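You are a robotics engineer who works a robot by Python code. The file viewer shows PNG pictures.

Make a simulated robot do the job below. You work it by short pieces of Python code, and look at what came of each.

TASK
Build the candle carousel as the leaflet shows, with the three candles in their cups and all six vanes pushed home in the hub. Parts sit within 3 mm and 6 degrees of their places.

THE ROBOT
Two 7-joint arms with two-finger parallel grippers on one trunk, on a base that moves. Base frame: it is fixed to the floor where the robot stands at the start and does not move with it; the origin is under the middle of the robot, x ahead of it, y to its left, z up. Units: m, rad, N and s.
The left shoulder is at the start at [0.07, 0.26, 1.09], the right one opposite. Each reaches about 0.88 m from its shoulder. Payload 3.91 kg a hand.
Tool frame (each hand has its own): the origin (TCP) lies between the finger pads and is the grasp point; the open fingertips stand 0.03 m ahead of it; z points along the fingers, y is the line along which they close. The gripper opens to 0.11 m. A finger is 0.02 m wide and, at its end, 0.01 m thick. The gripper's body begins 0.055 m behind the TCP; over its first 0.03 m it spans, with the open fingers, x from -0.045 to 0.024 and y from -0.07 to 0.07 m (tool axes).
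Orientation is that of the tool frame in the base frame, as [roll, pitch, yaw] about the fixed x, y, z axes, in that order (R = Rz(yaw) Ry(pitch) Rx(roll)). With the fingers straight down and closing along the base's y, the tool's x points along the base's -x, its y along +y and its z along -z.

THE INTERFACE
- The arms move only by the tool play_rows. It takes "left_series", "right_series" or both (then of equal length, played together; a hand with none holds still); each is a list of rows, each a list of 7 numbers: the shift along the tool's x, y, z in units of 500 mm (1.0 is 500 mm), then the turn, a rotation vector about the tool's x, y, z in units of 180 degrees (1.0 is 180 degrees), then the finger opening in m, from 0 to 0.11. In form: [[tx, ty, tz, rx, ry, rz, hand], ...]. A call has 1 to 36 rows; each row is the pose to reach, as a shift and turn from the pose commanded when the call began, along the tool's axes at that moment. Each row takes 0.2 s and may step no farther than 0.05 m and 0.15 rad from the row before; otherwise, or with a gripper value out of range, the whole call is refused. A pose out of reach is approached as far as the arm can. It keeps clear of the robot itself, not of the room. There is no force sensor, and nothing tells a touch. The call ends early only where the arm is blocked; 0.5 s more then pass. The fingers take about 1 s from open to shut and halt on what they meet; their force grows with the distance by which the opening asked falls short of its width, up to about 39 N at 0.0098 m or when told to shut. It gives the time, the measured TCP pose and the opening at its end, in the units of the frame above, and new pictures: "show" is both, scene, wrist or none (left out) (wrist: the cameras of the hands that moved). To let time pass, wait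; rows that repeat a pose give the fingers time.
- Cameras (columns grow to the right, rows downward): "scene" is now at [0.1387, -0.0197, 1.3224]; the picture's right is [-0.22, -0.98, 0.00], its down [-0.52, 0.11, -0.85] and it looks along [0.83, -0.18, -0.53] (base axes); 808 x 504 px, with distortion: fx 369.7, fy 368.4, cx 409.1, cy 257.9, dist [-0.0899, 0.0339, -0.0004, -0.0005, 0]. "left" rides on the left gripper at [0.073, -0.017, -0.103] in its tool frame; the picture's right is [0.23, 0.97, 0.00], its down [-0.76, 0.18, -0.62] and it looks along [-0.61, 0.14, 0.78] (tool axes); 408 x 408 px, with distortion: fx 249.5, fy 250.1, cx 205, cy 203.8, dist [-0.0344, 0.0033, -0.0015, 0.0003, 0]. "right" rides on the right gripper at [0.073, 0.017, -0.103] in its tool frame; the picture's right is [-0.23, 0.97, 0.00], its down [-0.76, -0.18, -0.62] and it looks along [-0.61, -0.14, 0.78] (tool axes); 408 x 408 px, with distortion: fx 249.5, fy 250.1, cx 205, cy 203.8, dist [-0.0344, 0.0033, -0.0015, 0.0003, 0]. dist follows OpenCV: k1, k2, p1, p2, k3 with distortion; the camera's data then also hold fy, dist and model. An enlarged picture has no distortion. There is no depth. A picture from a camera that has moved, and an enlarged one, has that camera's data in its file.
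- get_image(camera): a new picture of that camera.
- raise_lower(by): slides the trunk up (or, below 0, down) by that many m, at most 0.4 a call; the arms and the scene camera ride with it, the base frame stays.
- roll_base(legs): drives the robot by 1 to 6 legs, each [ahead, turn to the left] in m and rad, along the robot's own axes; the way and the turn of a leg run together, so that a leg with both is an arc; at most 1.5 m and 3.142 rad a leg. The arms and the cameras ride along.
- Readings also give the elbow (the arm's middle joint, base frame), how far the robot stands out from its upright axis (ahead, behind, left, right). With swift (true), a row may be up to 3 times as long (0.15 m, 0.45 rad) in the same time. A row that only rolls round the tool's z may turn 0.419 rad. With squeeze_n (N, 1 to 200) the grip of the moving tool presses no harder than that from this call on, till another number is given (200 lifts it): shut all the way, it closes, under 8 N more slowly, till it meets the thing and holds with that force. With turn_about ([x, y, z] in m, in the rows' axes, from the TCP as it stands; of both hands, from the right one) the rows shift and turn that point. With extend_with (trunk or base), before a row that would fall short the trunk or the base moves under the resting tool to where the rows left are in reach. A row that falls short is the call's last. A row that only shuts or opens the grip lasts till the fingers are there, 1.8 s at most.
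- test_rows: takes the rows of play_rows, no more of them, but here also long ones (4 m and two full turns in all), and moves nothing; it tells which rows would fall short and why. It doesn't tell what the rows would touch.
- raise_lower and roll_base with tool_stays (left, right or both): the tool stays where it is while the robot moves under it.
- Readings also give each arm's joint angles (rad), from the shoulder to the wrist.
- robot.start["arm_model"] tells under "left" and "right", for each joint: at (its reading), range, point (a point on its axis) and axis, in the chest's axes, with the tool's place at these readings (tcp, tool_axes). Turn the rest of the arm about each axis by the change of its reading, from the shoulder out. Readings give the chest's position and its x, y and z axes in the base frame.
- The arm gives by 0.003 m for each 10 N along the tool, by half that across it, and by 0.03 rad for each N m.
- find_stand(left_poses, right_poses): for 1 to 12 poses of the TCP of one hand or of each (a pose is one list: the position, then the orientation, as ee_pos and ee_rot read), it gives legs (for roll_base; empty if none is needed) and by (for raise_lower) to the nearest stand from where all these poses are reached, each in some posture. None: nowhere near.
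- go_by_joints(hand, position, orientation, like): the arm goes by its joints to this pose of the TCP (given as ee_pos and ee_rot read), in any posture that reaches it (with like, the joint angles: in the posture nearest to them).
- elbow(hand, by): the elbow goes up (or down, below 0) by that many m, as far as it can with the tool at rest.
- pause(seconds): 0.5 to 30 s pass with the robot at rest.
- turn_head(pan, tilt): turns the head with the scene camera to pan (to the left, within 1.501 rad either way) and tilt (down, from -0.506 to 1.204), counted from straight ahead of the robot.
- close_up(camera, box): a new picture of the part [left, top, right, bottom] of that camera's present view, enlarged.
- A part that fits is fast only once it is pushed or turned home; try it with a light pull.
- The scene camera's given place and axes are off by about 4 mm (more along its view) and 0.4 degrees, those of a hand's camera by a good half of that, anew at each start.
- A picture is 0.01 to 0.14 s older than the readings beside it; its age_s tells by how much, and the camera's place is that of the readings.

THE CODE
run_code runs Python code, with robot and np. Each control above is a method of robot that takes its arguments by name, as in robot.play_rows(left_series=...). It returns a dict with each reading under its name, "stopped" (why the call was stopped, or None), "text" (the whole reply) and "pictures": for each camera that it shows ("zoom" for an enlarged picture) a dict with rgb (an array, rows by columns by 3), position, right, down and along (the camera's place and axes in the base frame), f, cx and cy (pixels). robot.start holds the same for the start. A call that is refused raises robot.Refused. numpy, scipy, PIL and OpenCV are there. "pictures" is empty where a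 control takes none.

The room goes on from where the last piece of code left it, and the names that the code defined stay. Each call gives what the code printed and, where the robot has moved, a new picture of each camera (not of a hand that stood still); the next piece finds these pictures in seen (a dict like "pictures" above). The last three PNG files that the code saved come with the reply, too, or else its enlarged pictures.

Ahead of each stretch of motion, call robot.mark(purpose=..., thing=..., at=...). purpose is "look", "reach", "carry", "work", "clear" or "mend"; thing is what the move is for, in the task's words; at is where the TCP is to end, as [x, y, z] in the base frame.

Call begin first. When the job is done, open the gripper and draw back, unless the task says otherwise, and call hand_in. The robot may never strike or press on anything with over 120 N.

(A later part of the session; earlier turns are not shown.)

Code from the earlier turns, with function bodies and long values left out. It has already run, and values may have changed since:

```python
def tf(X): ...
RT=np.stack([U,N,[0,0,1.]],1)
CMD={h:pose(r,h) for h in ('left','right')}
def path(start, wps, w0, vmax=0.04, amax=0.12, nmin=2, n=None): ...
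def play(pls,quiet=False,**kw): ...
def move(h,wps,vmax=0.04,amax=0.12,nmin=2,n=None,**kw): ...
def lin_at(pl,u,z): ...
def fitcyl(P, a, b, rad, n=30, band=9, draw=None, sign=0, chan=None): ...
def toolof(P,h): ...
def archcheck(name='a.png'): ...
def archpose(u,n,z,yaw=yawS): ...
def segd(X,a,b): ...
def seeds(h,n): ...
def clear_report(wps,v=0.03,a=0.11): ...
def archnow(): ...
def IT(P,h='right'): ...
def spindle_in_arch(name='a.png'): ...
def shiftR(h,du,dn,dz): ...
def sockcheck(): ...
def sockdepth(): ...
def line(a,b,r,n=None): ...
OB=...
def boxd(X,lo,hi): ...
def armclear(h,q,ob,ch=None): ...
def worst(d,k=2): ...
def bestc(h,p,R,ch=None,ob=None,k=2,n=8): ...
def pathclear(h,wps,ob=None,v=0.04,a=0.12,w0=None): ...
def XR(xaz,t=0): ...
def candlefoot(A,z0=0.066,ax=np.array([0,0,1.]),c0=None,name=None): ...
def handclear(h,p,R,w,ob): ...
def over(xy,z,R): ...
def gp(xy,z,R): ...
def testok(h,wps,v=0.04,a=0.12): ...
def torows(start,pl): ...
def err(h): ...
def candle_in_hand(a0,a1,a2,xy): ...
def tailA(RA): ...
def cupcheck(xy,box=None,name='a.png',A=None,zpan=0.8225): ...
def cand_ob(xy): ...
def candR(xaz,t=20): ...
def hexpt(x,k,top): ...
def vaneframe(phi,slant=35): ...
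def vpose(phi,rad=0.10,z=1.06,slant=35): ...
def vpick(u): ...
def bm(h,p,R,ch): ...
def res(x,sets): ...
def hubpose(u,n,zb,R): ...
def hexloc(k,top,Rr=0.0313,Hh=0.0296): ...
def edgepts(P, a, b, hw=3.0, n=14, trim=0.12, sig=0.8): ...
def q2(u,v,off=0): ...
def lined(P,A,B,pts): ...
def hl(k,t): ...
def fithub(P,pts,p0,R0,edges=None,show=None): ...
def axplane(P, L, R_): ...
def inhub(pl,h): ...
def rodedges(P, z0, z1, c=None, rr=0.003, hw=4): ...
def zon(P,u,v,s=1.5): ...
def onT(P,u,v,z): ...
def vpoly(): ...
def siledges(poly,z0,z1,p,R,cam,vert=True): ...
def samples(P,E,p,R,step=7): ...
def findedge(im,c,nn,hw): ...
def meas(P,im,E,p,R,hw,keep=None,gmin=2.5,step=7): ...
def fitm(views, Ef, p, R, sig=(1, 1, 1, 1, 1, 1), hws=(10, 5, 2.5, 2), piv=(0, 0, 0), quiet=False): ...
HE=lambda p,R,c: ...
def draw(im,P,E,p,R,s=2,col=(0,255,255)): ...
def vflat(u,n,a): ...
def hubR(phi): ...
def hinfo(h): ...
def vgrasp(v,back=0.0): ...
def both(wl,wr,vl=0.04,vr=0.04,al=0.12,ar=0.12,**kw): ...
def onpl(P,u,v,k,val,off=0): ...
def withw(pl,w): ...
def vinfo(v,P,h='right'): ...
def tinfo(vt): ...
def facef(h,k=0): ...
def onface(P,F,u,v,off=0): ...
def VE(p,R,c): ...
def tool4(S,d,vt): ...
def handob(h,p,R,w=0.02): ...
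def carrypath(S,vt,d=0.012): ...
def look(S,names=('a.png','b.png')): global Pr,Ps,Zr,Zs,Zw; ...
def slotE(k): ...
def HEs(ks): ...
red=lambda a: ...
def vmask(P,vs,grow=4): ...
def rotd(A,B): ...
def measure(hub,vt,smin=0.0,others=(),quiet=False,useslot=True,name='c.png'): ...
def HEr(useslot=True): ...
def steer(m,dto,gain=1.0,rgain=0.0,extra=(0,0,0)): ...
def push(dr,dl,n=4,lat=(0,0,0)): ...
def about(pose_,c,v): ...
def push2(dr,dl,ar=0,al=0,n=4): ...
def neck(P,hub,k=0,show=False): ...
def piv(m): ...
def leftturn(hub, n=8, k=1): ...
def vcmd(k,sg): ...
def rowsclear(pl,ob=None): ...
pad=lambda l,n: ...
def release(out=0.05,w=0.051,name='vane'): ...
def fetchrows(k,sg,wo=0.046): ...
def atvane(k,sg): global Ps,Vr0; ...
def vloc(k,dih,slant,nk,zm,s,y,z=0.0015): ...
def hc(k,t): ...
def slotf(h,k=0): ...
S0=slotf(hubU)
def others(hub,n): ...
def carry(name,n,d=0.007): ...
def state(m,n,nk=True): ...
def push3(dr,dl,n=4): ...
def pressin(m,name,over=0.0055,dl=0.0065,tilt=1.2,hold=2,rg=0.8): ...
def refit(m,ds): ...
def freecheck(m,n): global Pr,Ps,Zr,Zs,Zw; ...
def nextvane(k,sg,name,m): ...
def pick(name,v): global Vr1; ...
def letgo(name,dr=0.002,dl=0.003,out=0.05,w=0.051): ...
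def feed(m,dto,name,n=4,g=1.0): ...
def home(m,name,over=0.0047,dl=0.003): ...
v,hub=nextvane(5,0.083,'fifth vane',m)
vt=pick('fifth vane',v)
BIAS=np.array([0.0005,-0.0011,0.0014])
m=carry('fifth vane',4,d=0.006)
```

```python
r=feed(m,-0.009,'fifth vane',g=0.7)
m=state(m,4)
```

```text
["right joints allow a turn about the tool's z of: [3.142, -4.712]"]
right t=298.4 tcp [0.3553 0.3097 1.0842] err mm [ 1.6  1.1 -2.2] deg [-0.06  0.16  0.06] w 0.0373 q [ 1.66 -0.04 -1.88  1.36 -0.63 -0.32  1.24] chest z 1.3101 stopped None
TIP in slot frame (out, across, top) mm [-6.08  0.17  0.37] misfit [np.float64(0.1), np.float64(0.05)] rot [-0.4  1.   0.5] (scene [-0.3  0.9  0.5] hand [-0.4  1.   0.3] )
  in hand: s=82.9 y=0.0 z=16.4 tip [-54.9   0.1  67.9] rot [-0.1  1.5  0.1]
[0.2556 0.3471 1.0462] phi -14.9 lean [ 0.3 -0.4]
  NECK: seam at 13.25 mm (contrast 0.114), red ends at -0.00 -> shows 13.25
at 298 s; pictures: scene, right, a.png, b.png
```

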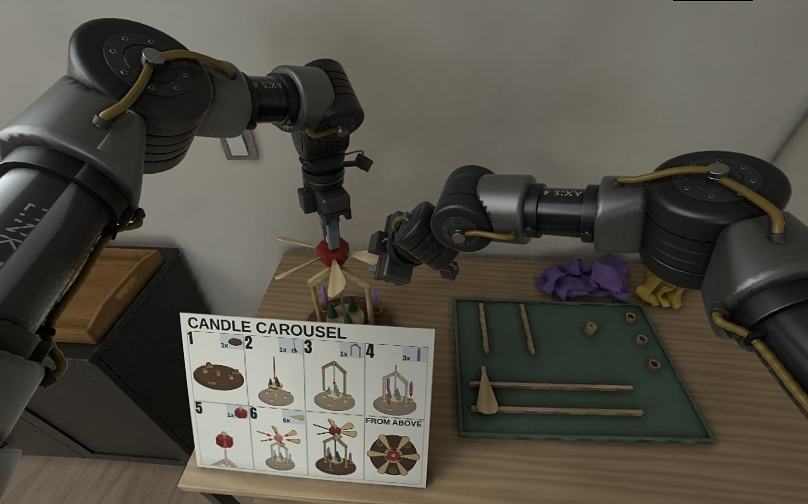

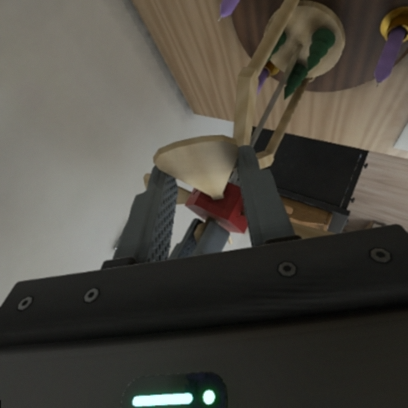

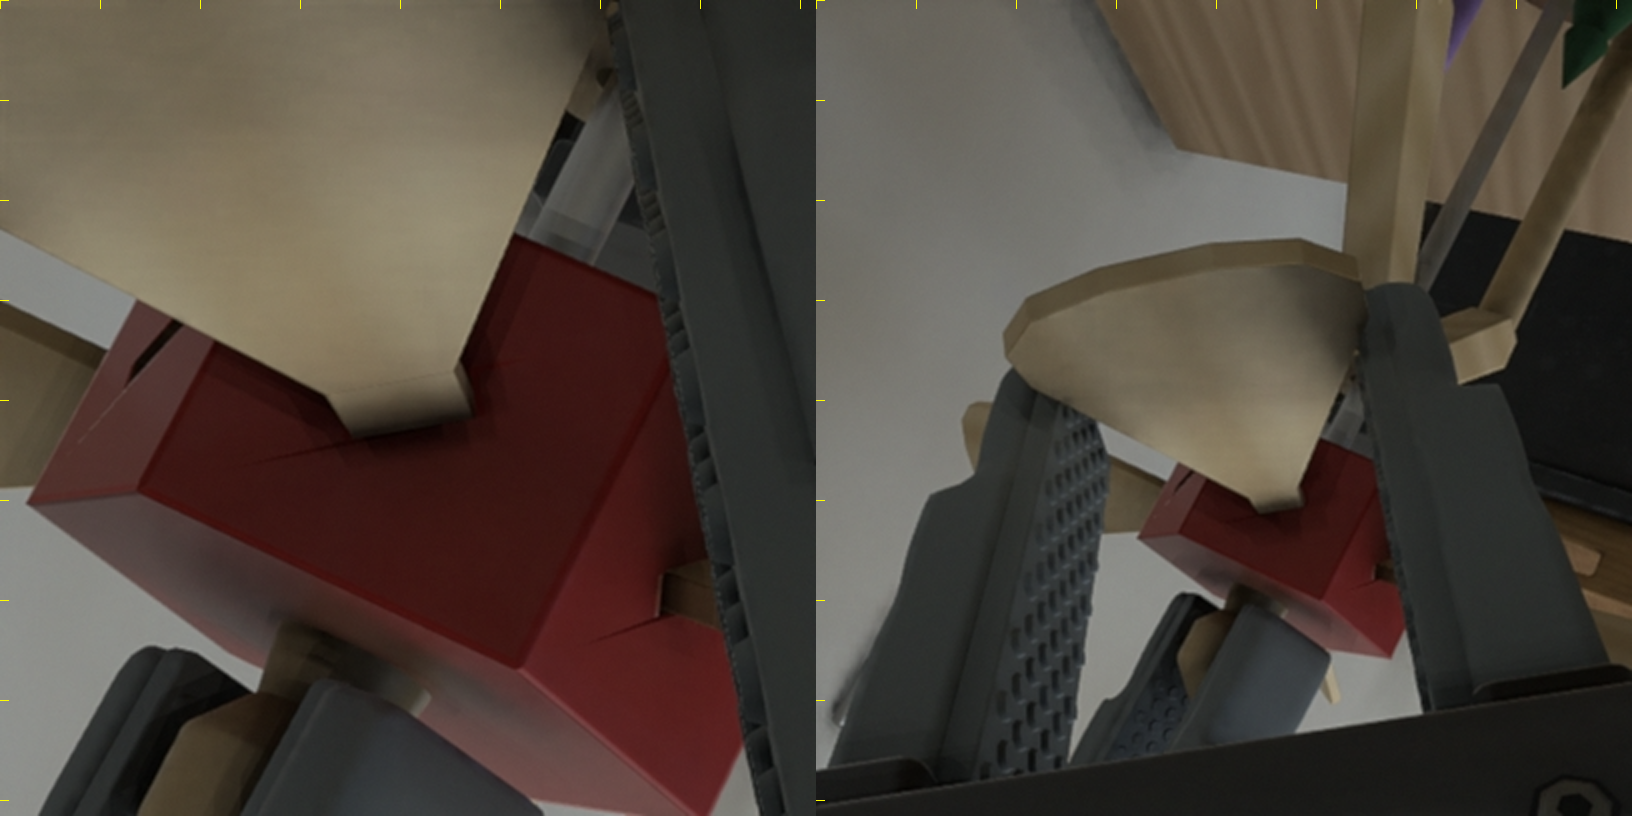

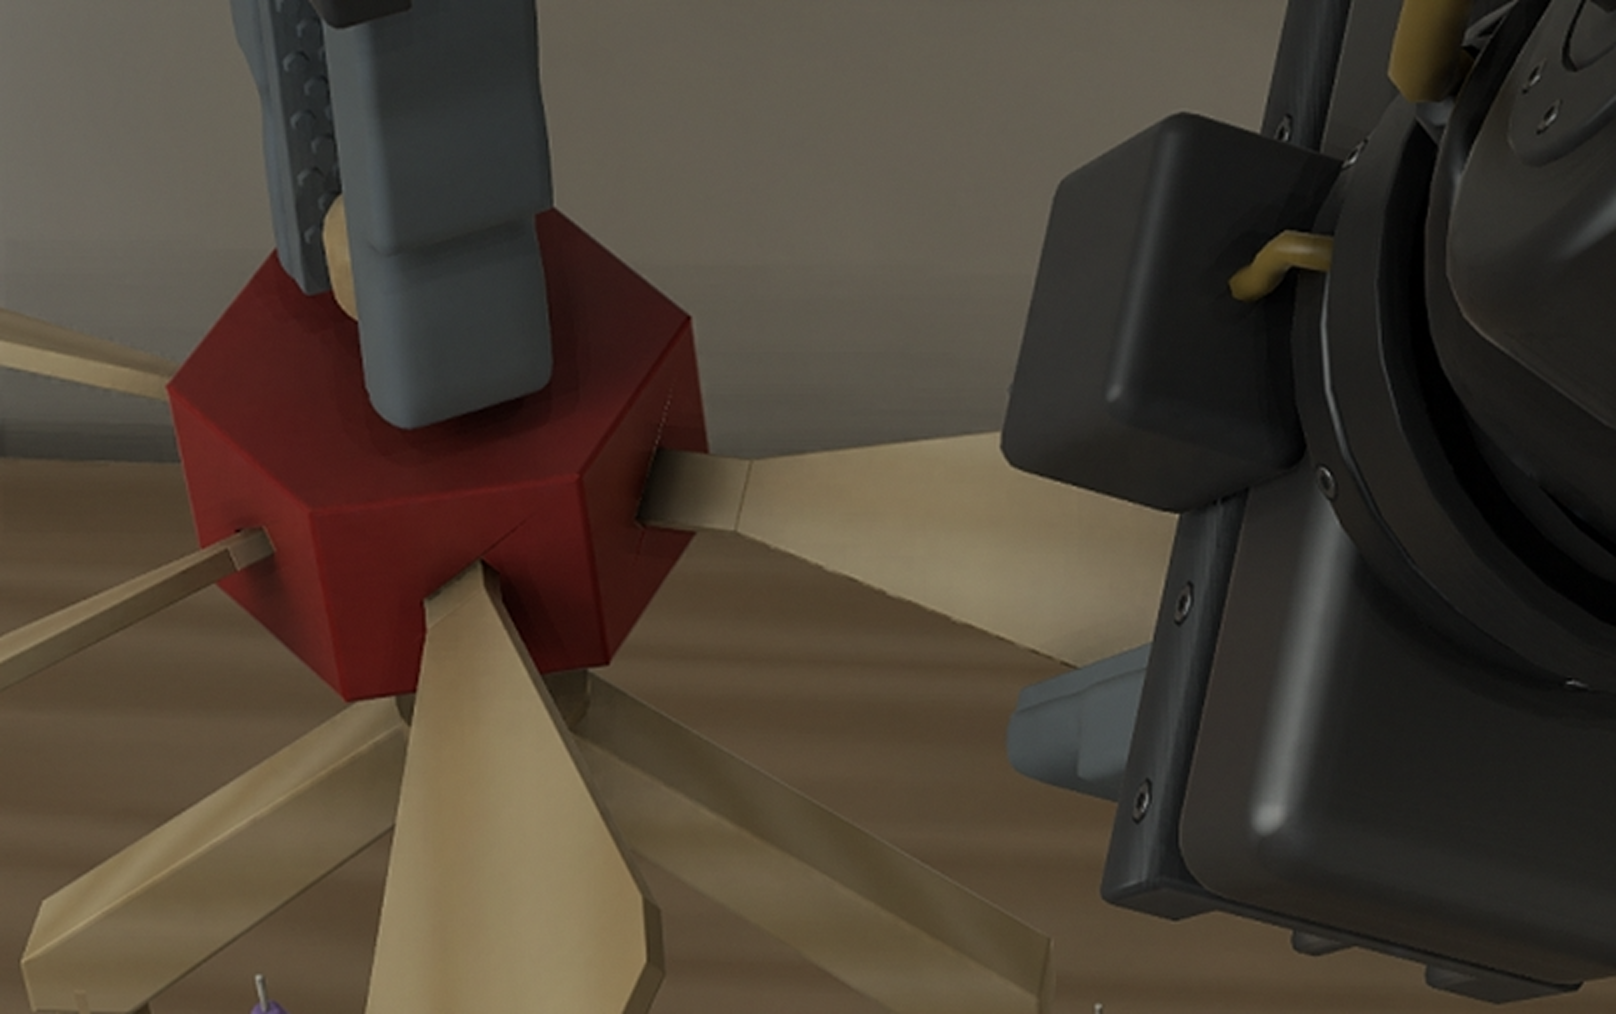

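```python
r=home(m,'fifth vane')
m=state(m,4)
```

```text
["left joints allow a turn about the tool's z of: [1.571, -4.712]", "right joints allow a turn about the tool's z of: [3.142, -4.712]"]
right t=299.6 tcp [0.3445 0.3128 1.0827] err mm [ 3.2  0.8 -2.3] deg [-0.15 -0.21 -0.09] w 0.0372 q [ 1.66 -0.07 -1.87  1.31 -0.64 -0.31  1.23] chest z 1.3101 stopped None
left t=299.6 tcp [0.2554 0.3469 1.1097] err mm [-4.4  1.4 -0.4] deg [0.5  0.57 0.63] w 0.0185 q [ 1.92  0.16 -2.35  1.01 -1.18  0.64 -1.62] chest z 1.3101 stopped None
TIP in slot frame (out, across, top) mm [-14.02  -0.     0.45] misfit [np.float64(0.05), np.float64(0.03)] rot [-0.3  0.4  1.4] (scene [-0.3  0.3  1.4] hand [-0.3  0.4  1.3] )
  in hand: s=82.6 y=0.1 z=16.5 tip [-55.4   1.1  67. ] rot [0.2 2.3 0.7]
[0.2531 0.3477 1.0465] phi -14.6 lean [ 1.1 -0.8]
  NECK: seam at 5.05 mm (contrast 0.059), red ends at 0.05 -> shows 5.00
at 300 s; pictures: scene, right, a.png, b.png
```

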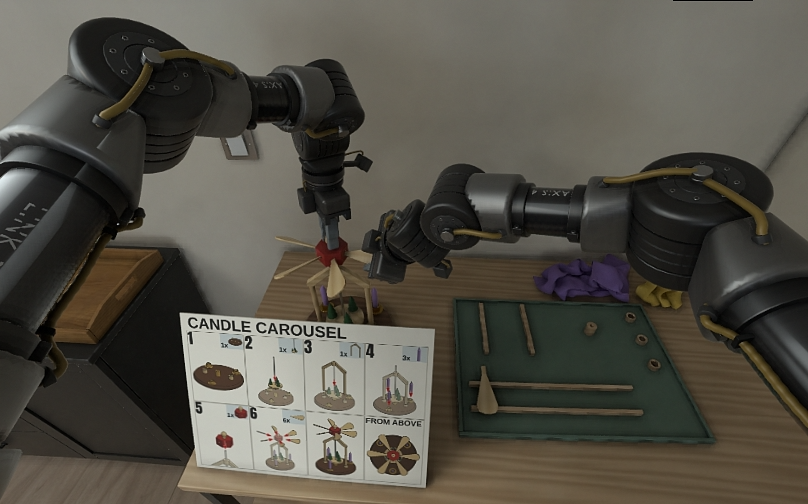

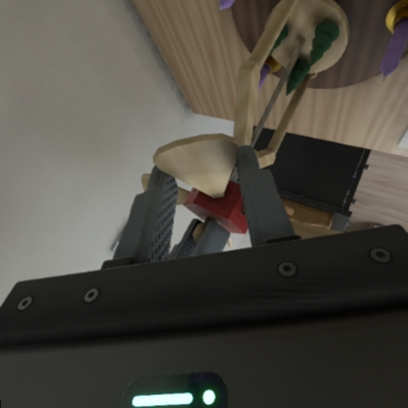

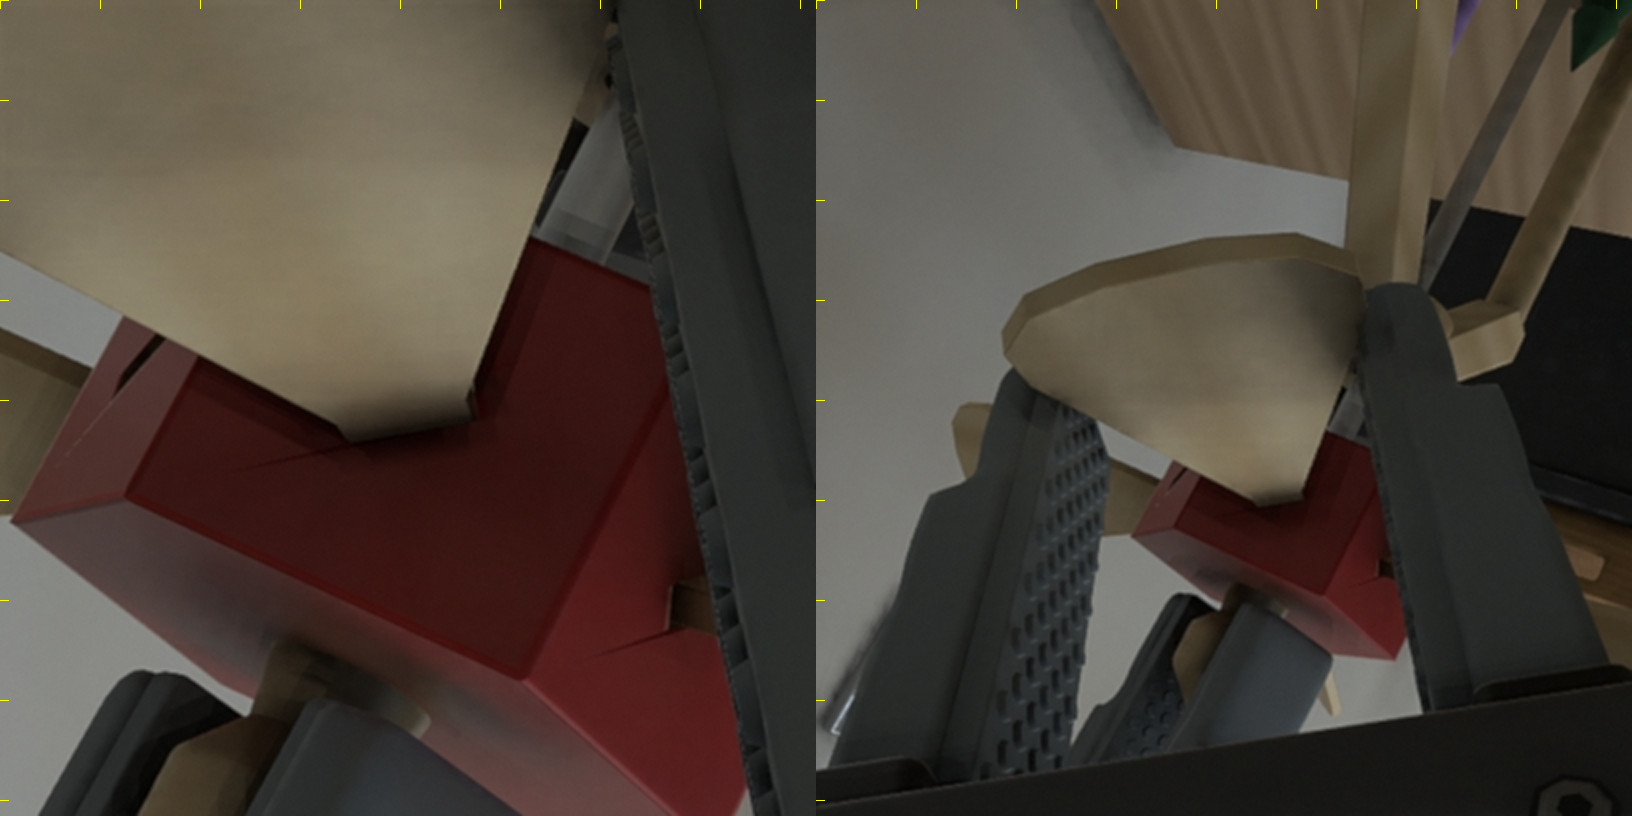

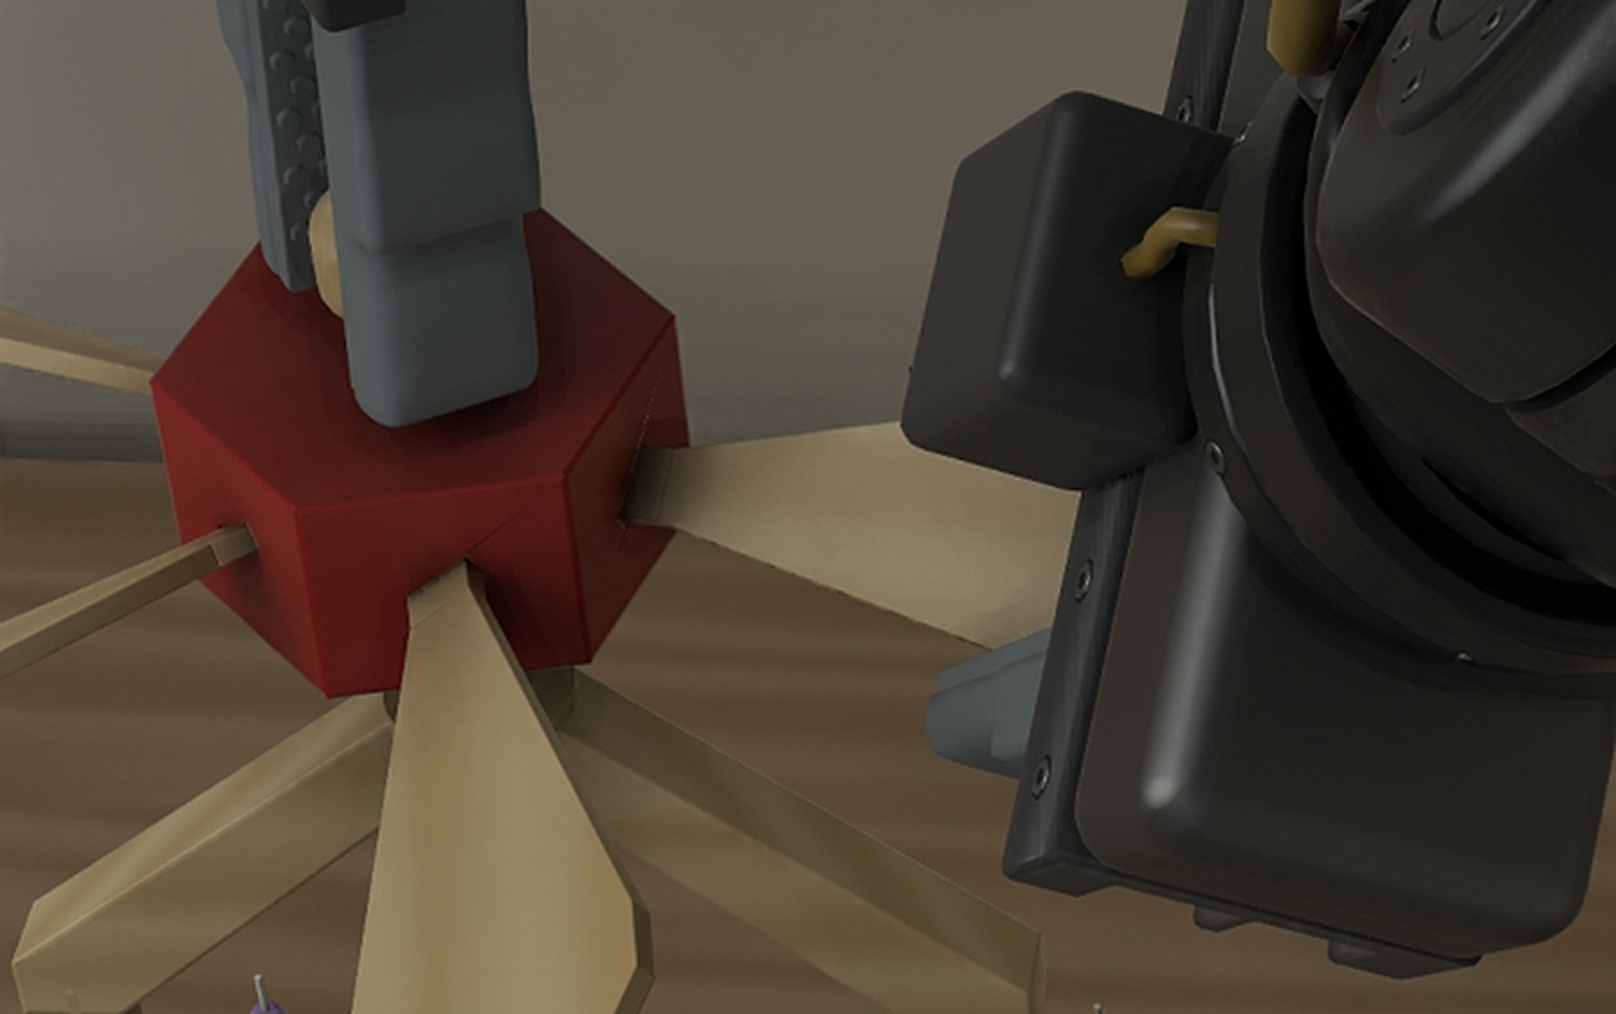

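```python
r=letgo('fifth vane',dr=0.003,dl=0.0015)
m=freecheck(m,4)
```

```text
["left joints allow a turn about the tool's z of: [1.571, -4.712]", "right joints allow a turn about the tool's z of: [2.967, -4.712]"]
TIP in slot frame (out, across, top) mm [-13.97  -0.11   0.75] misfit [np.float64(0.17), np.float64(0.08)] rot [-0.3  2.4  0.9] (scene [-0.1  2.4  0.9] hand [-0.3  2.4  0.7] )
[0.2561 0.3459 1.0463] phi -14.9 lean [ 0.8 -0.4]
  NECK: seam at 5.45 mm (contrast 0.065), red ends at 0.05 -> shows 5.40
at 302 s; pictures: scene, right, a.png, b.png
```

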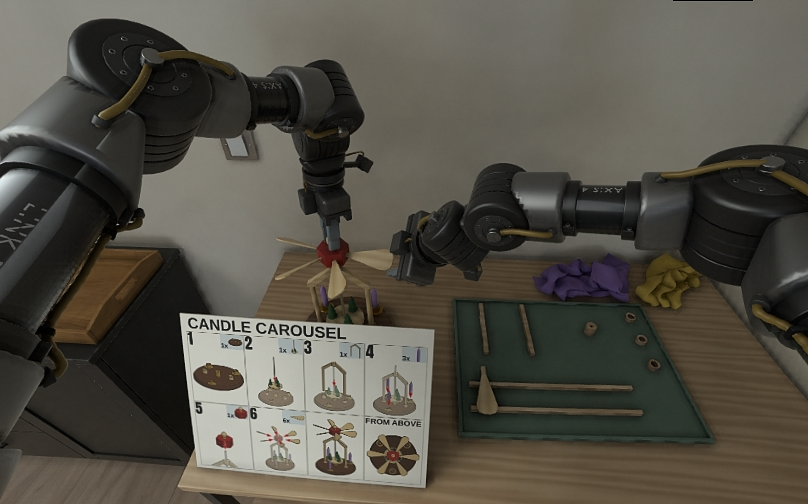

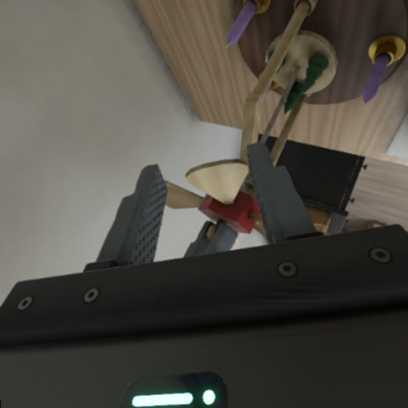

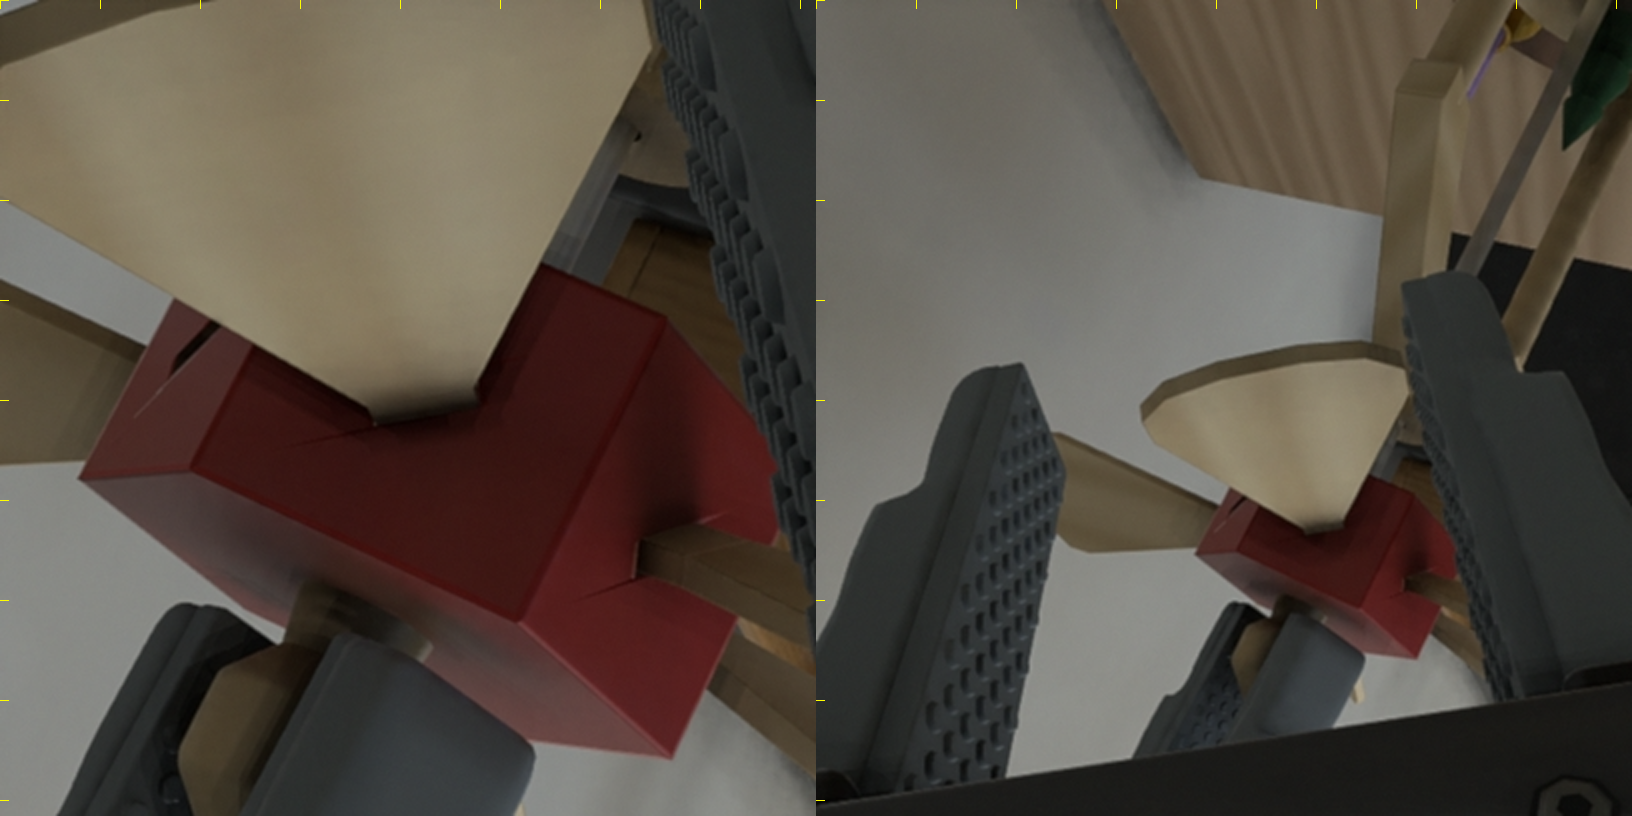

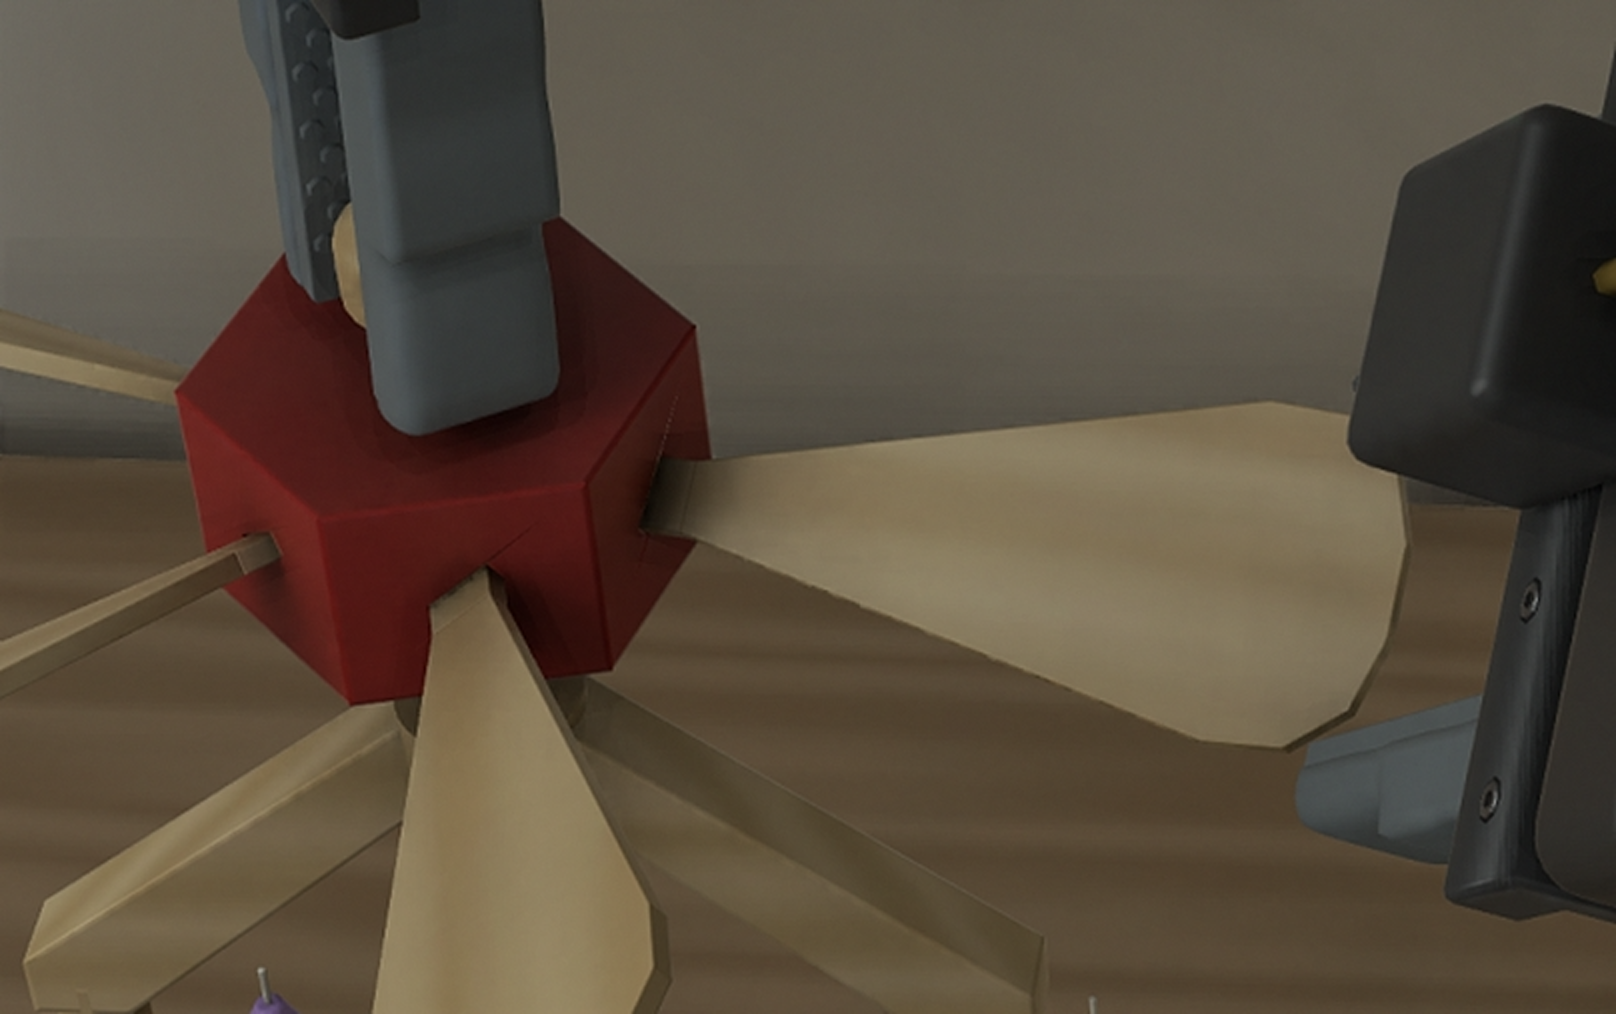

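```python
rr,g=fetchrows(6,0.083)
dmin=min(min(handclear('right',p,R,w,OB).values()) for p,R,w in rr);print(dmin)
if dmin>0.02: v,hub=nextvane(6,0.083,'sixth vane',m)
```

```text
0.02907378912859198
clear: [('leaflet/body', 29, 7), ('arch/fing', 116, 0), ('spindle/fing', 130, 0)] of 19
every row is in reach
["left joints allow a turn about the tool's z of: [0.524, -5.76]", "right joints allow a turn about the tool's z of: [3.316, -6.109]"]
right t=306.0 tcp [0.5689 0.1657 0.8424] err mm [-0.3  0.9  0. ] deg [-0.12  0.03  0.02] w 0.0458 q [ 1.13  0.34 -1.88  1.74 -0.72 -1.12  2.48] chest z 1.309 stopped None
left t=306.0 tcp [0.2575 0.3453 1.1092] err mm [ 0.1 -0.6 -0.9] deg [-0.22 -0.32  0.29] w 0.0185 q [ 1.95  0.19 -2.35  1.08 -1.11  0.61 -2.62] chest z 1.309 stopped None
  fit n=60 inl=59 mad=0.12 moved [-0.6  0.6 -1.1] [-0.1  0.4 -0.3]
  in hand: s=82.6 y=-0.6 z=16.0 tip [-53.7  -1.   68.7] rot [-0.1  0.4 -0.3]
  fit n=67 inl=67 mad=0.07 moved [-0.5  0.4 -0.7] [ 0.2  0.2 -0.1]
[0.2563 0.3466 1.046 ] phi -15.1 lean [ 0.  -0.2]
at 306 s; pictures: scene, right, left
```

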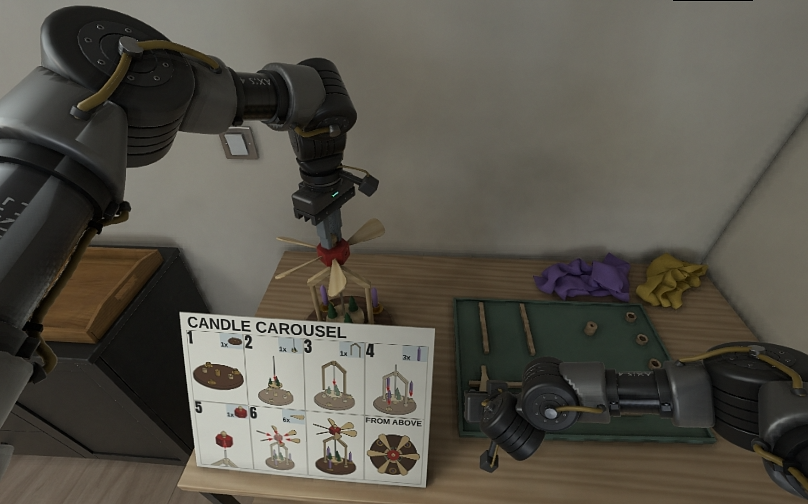

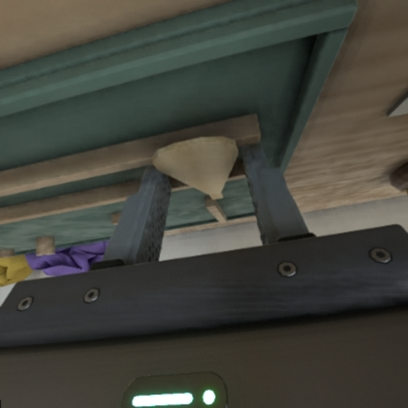

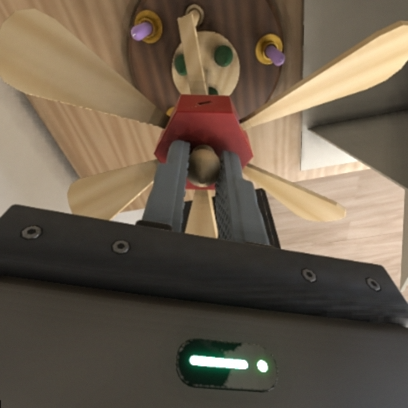

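```python
vt=pick('sixth vane',v)
def vaneob(hub,ks):
    P=[]
    for k in ks:
        S=slotf(hub,k)
        for s in np.arange(0.02,0.101,0.006):
            hw=0.005+0.015*min(1,(s-0.005)/0.075)
            for y in (-hw,0,hw): P.append(np.r_[tf(S[0]+S[1]@[s,y,0]),0.003])
    return np.array(P)
ob=dict(OB);ob['vanes']=vaneob(hub,[1,2,3,4,5]);ob['left']=handob('left',*CMD['left'])
BIAS=np.array([0.0005,-0.0008,0.0016])
pathclear('right',carrypath((S0[0]+S0[1]@BIAS,S0[1]),vt,0.006)+[tool4(S0,-0.019,vt)],ob=ob,w0=0.051)
```

```text
["right joints allow a turn about the tool's z of: [3.491, -6.283]"]
right t=308.5 tcp [0.5703 0.165  0.882 ] err mm [ 1.   0.2 -0.4] deg [-0.12 -0.02 -0.14] w 0.0371 q [ 1.1   0.35 -1.7   1.82 -1.02 -1.15  2.63] chest z 1.3118 stopped None
  fit n=60 inl=55 mad=0.15 moved [-0.2 -0.   0.5] [-0. -0. -0.]
  in hand: s=83.2 y=0.0 z=15.3 tip [-54.1  -0.5  68.4] rot [-0.1  0.4 -0.3]
clear: [('left/body', 14, 31), ('leaflet/body', 19, 14), ('vanes/body', 29, 31), ('vanes/fing', 51, 29), ('spindle/fing', 66, 31)] of 32
at 309 s; pictures: scene, right, a.png
```

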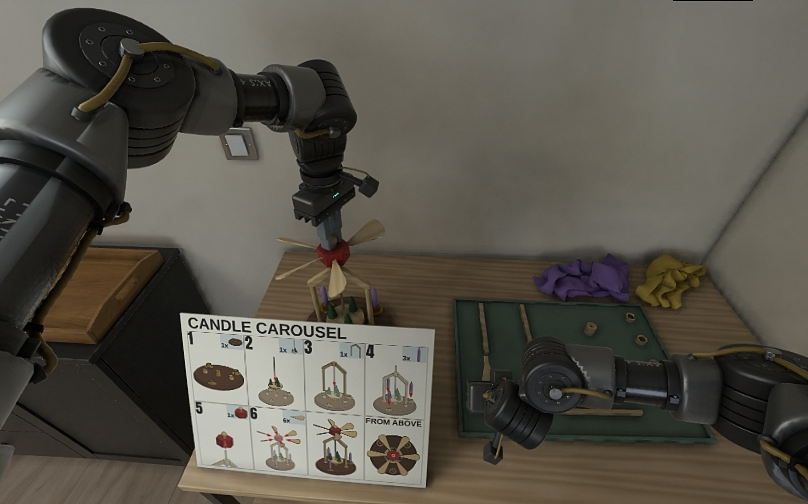

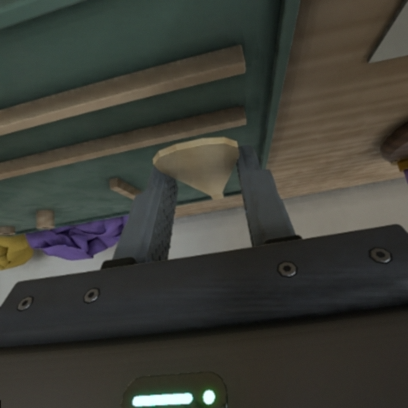

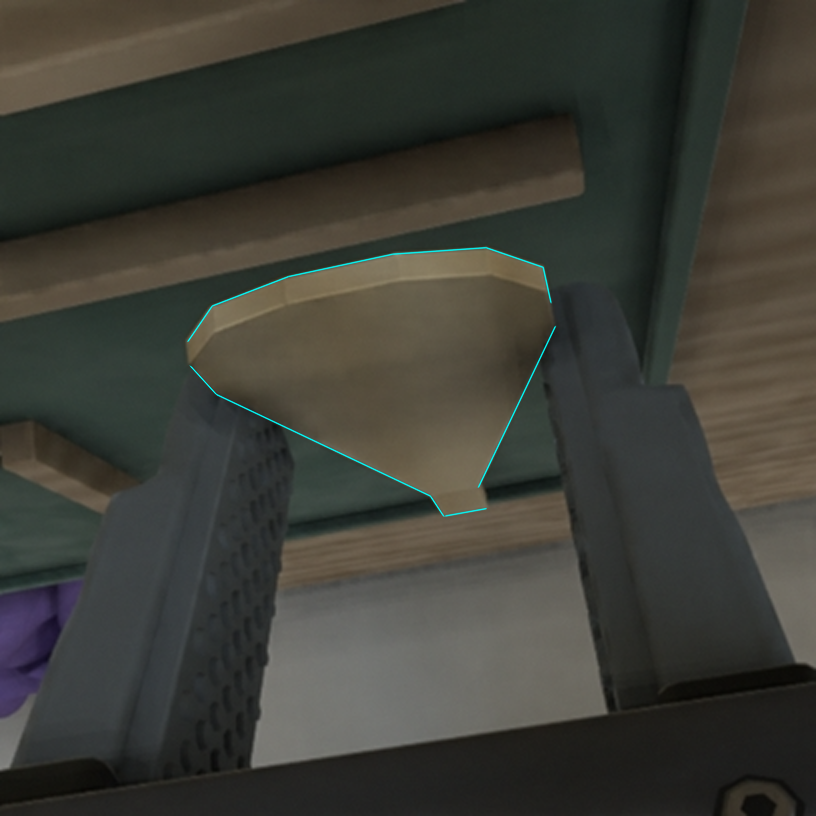

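```python
wr=carrypath((S0[0]+S0[1]@BIAS,S0[1]),vt,0.006)
wr[0]=(wr[0][0]+RT@np.array([0.02,0.012,0.0]),wr[0][1])
pathclear('right',wr,ob=ob,w0=0.037)
assert testok('right',wr)
robot.mark(purpose='carry',thing='sixth vane',at=list(map(float,wr[-1][0])))
r=move('right',wr,vmax=0.04)
look(S0);m=measure(hub,vt,others=others(hub,5),quiet=True);tinfo(m['vt']);print(hinfo(m['hub']))
```

```text
clear: [('left/body', 32, 29), ('leaflet/body', 40, 15), ('vanes/fing', 54, 29), ('arch/fing', 87, 29), ('spindle/fing', 89, 29)] of 30
["right joints allow a turn about the tool's z of: [3.142, -4.712]"]
right t=312.2 tcp [0.3659 0.3083 1.0867] err mm [ 0.1  2.7 -0.4] deg [ 0.12  0.12 -0.06] w 0.0371 q [ 1.65 -0.   -1.84  1.39 -0.65 -0.34  1.21] chest z 1.3121 stopped None
TIP in slot frame (out, across, top) mm [ 2.96  2.47 -1.55] misfit [np.float64(0.12), np.float64(0.06)] rot [-0.1 -0.1  0.4] (scene [-0.1 -0.1  0.4] hand [-0.1 -0.1  0.2] )
  in hand: s=83.2 y=0.0 z=15.4 tip [-54.1  -0.4  68.4] rot [-0.1  0.4 -0.3]
[0.2571 0.3463 1.0464] phi -15.1 lean [ 0.1 -0.2]
at 312 s; pictures: scene, right, a.png, b.png
```

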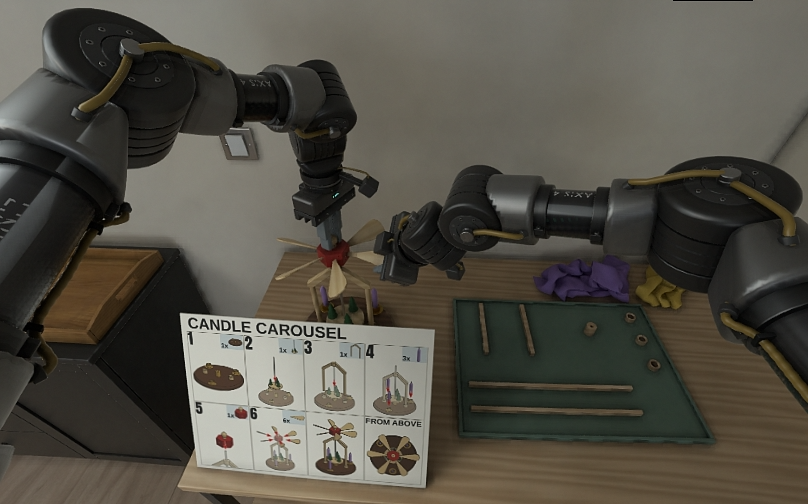

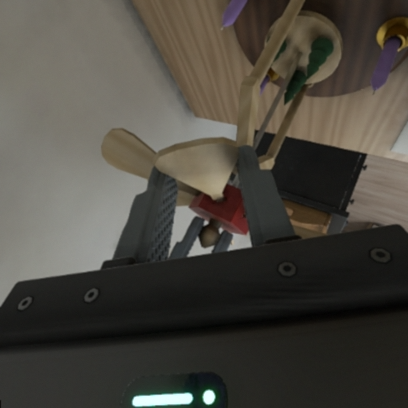

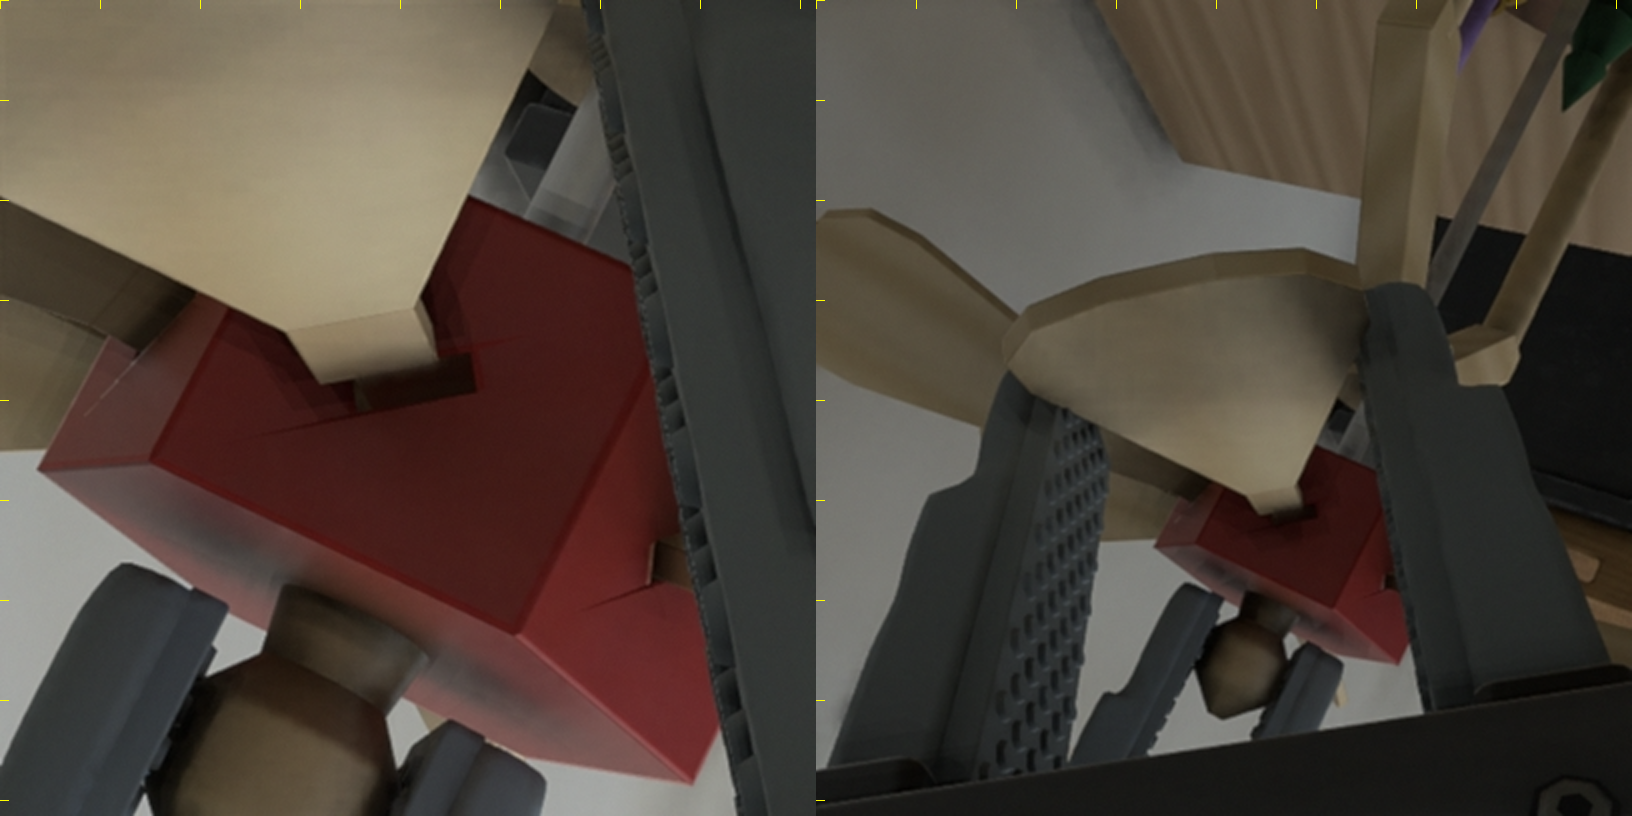

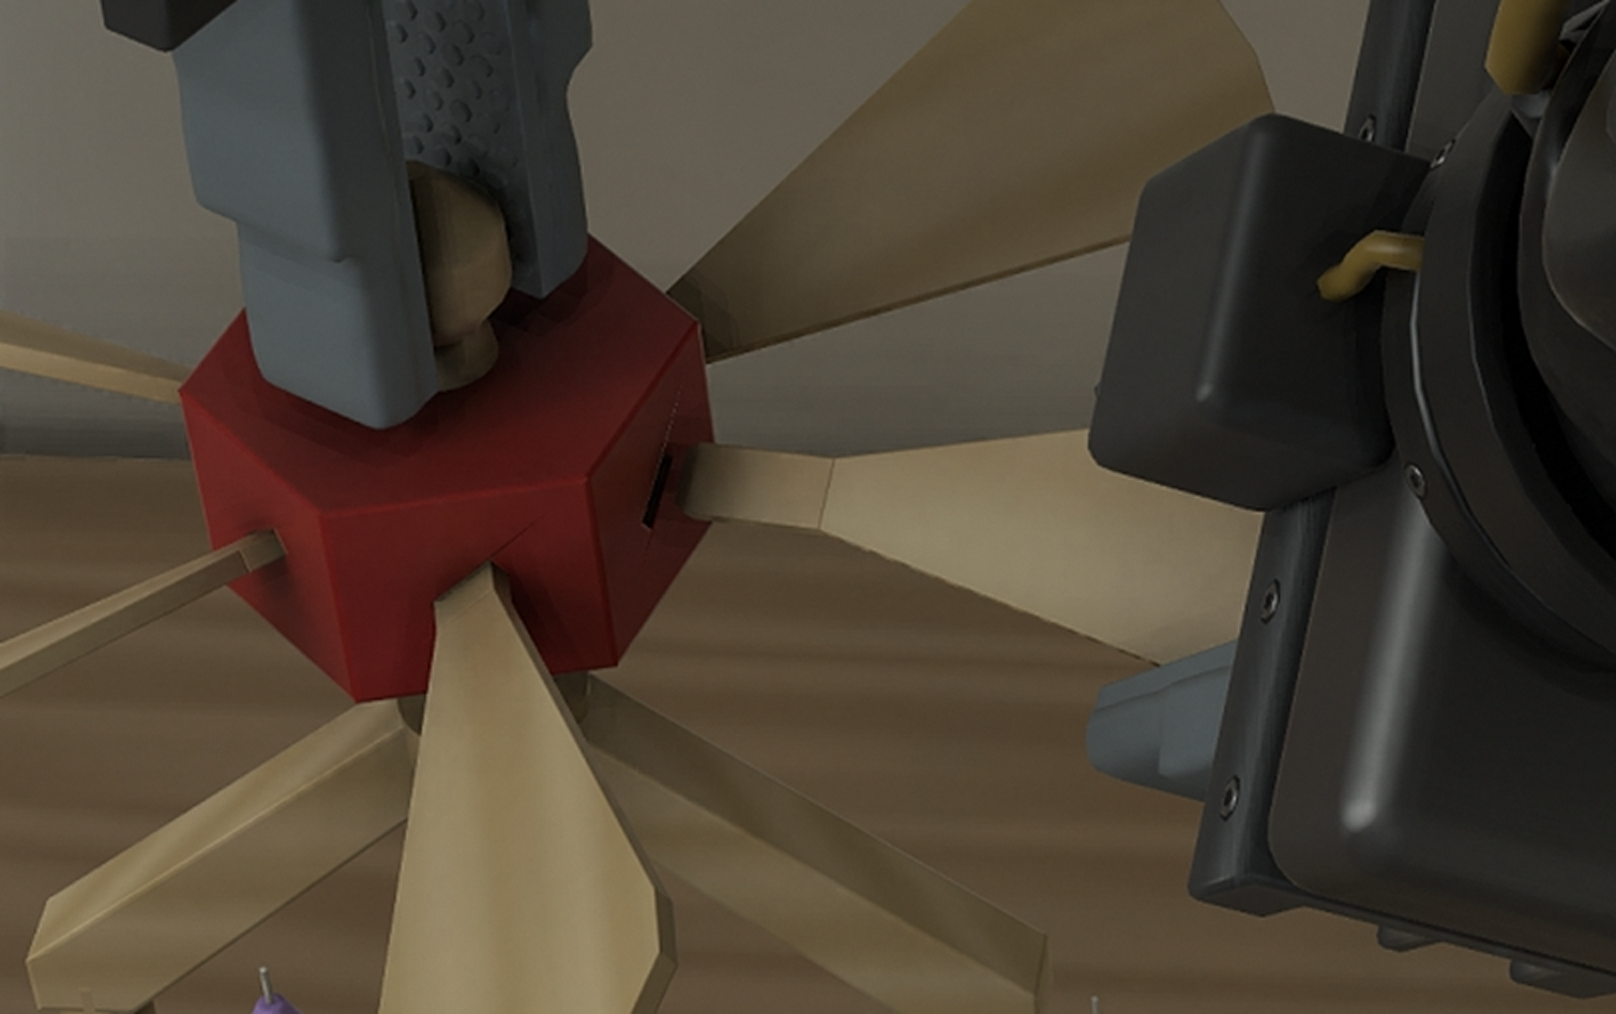

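```python
e=steer(m,0.0018,0.7,0.5)
robot.mark(purpose='carry',thing='sixth vane',at=list(map(float,e[0])))
r=play({'right':path(CMD['right'],[e],0.0,n=2)})
look(S0); m=measure(m['hub'],m['vt'],others=others(m['hub'],5),quiet=True);tinfo(m['vt']);print(hinfo(m['hub']))
```

```text
["right joints allow a turn about the tool's z of: [2.967, -4.712]"]
right t=313.0 tcp [0.3638 0.305  1.0858] err mm [-0.3  1.3 -0.8] deg [ 0.03 -0.02  0.09] w 0.0371 q [ 1.65 -0.   -1.84  1.4  -0.65 -0.35  1.22] chest z 1.3121 stopped None
TIP in slot frame (out, across, top) mm [ 2.82 -0.   -0.87] misfit [np.float64(0.09), np.float64(0.04)] rot [-0.1  0.1  0.4] (scene [-0.2  0.1  0.4] hand [-0.1  0.1  0.1] )
  in hand: s=83.2 y=-0.0 z=15.4 tip [-54.1  -0.4  68.4] rot [-0.1  0.4 -0.2]
[0.2565 0.3462 1.0463] phi -15.2 lean [-0.1 -0.2]
at 313 s; pictures: scene, a.png, b.png
```

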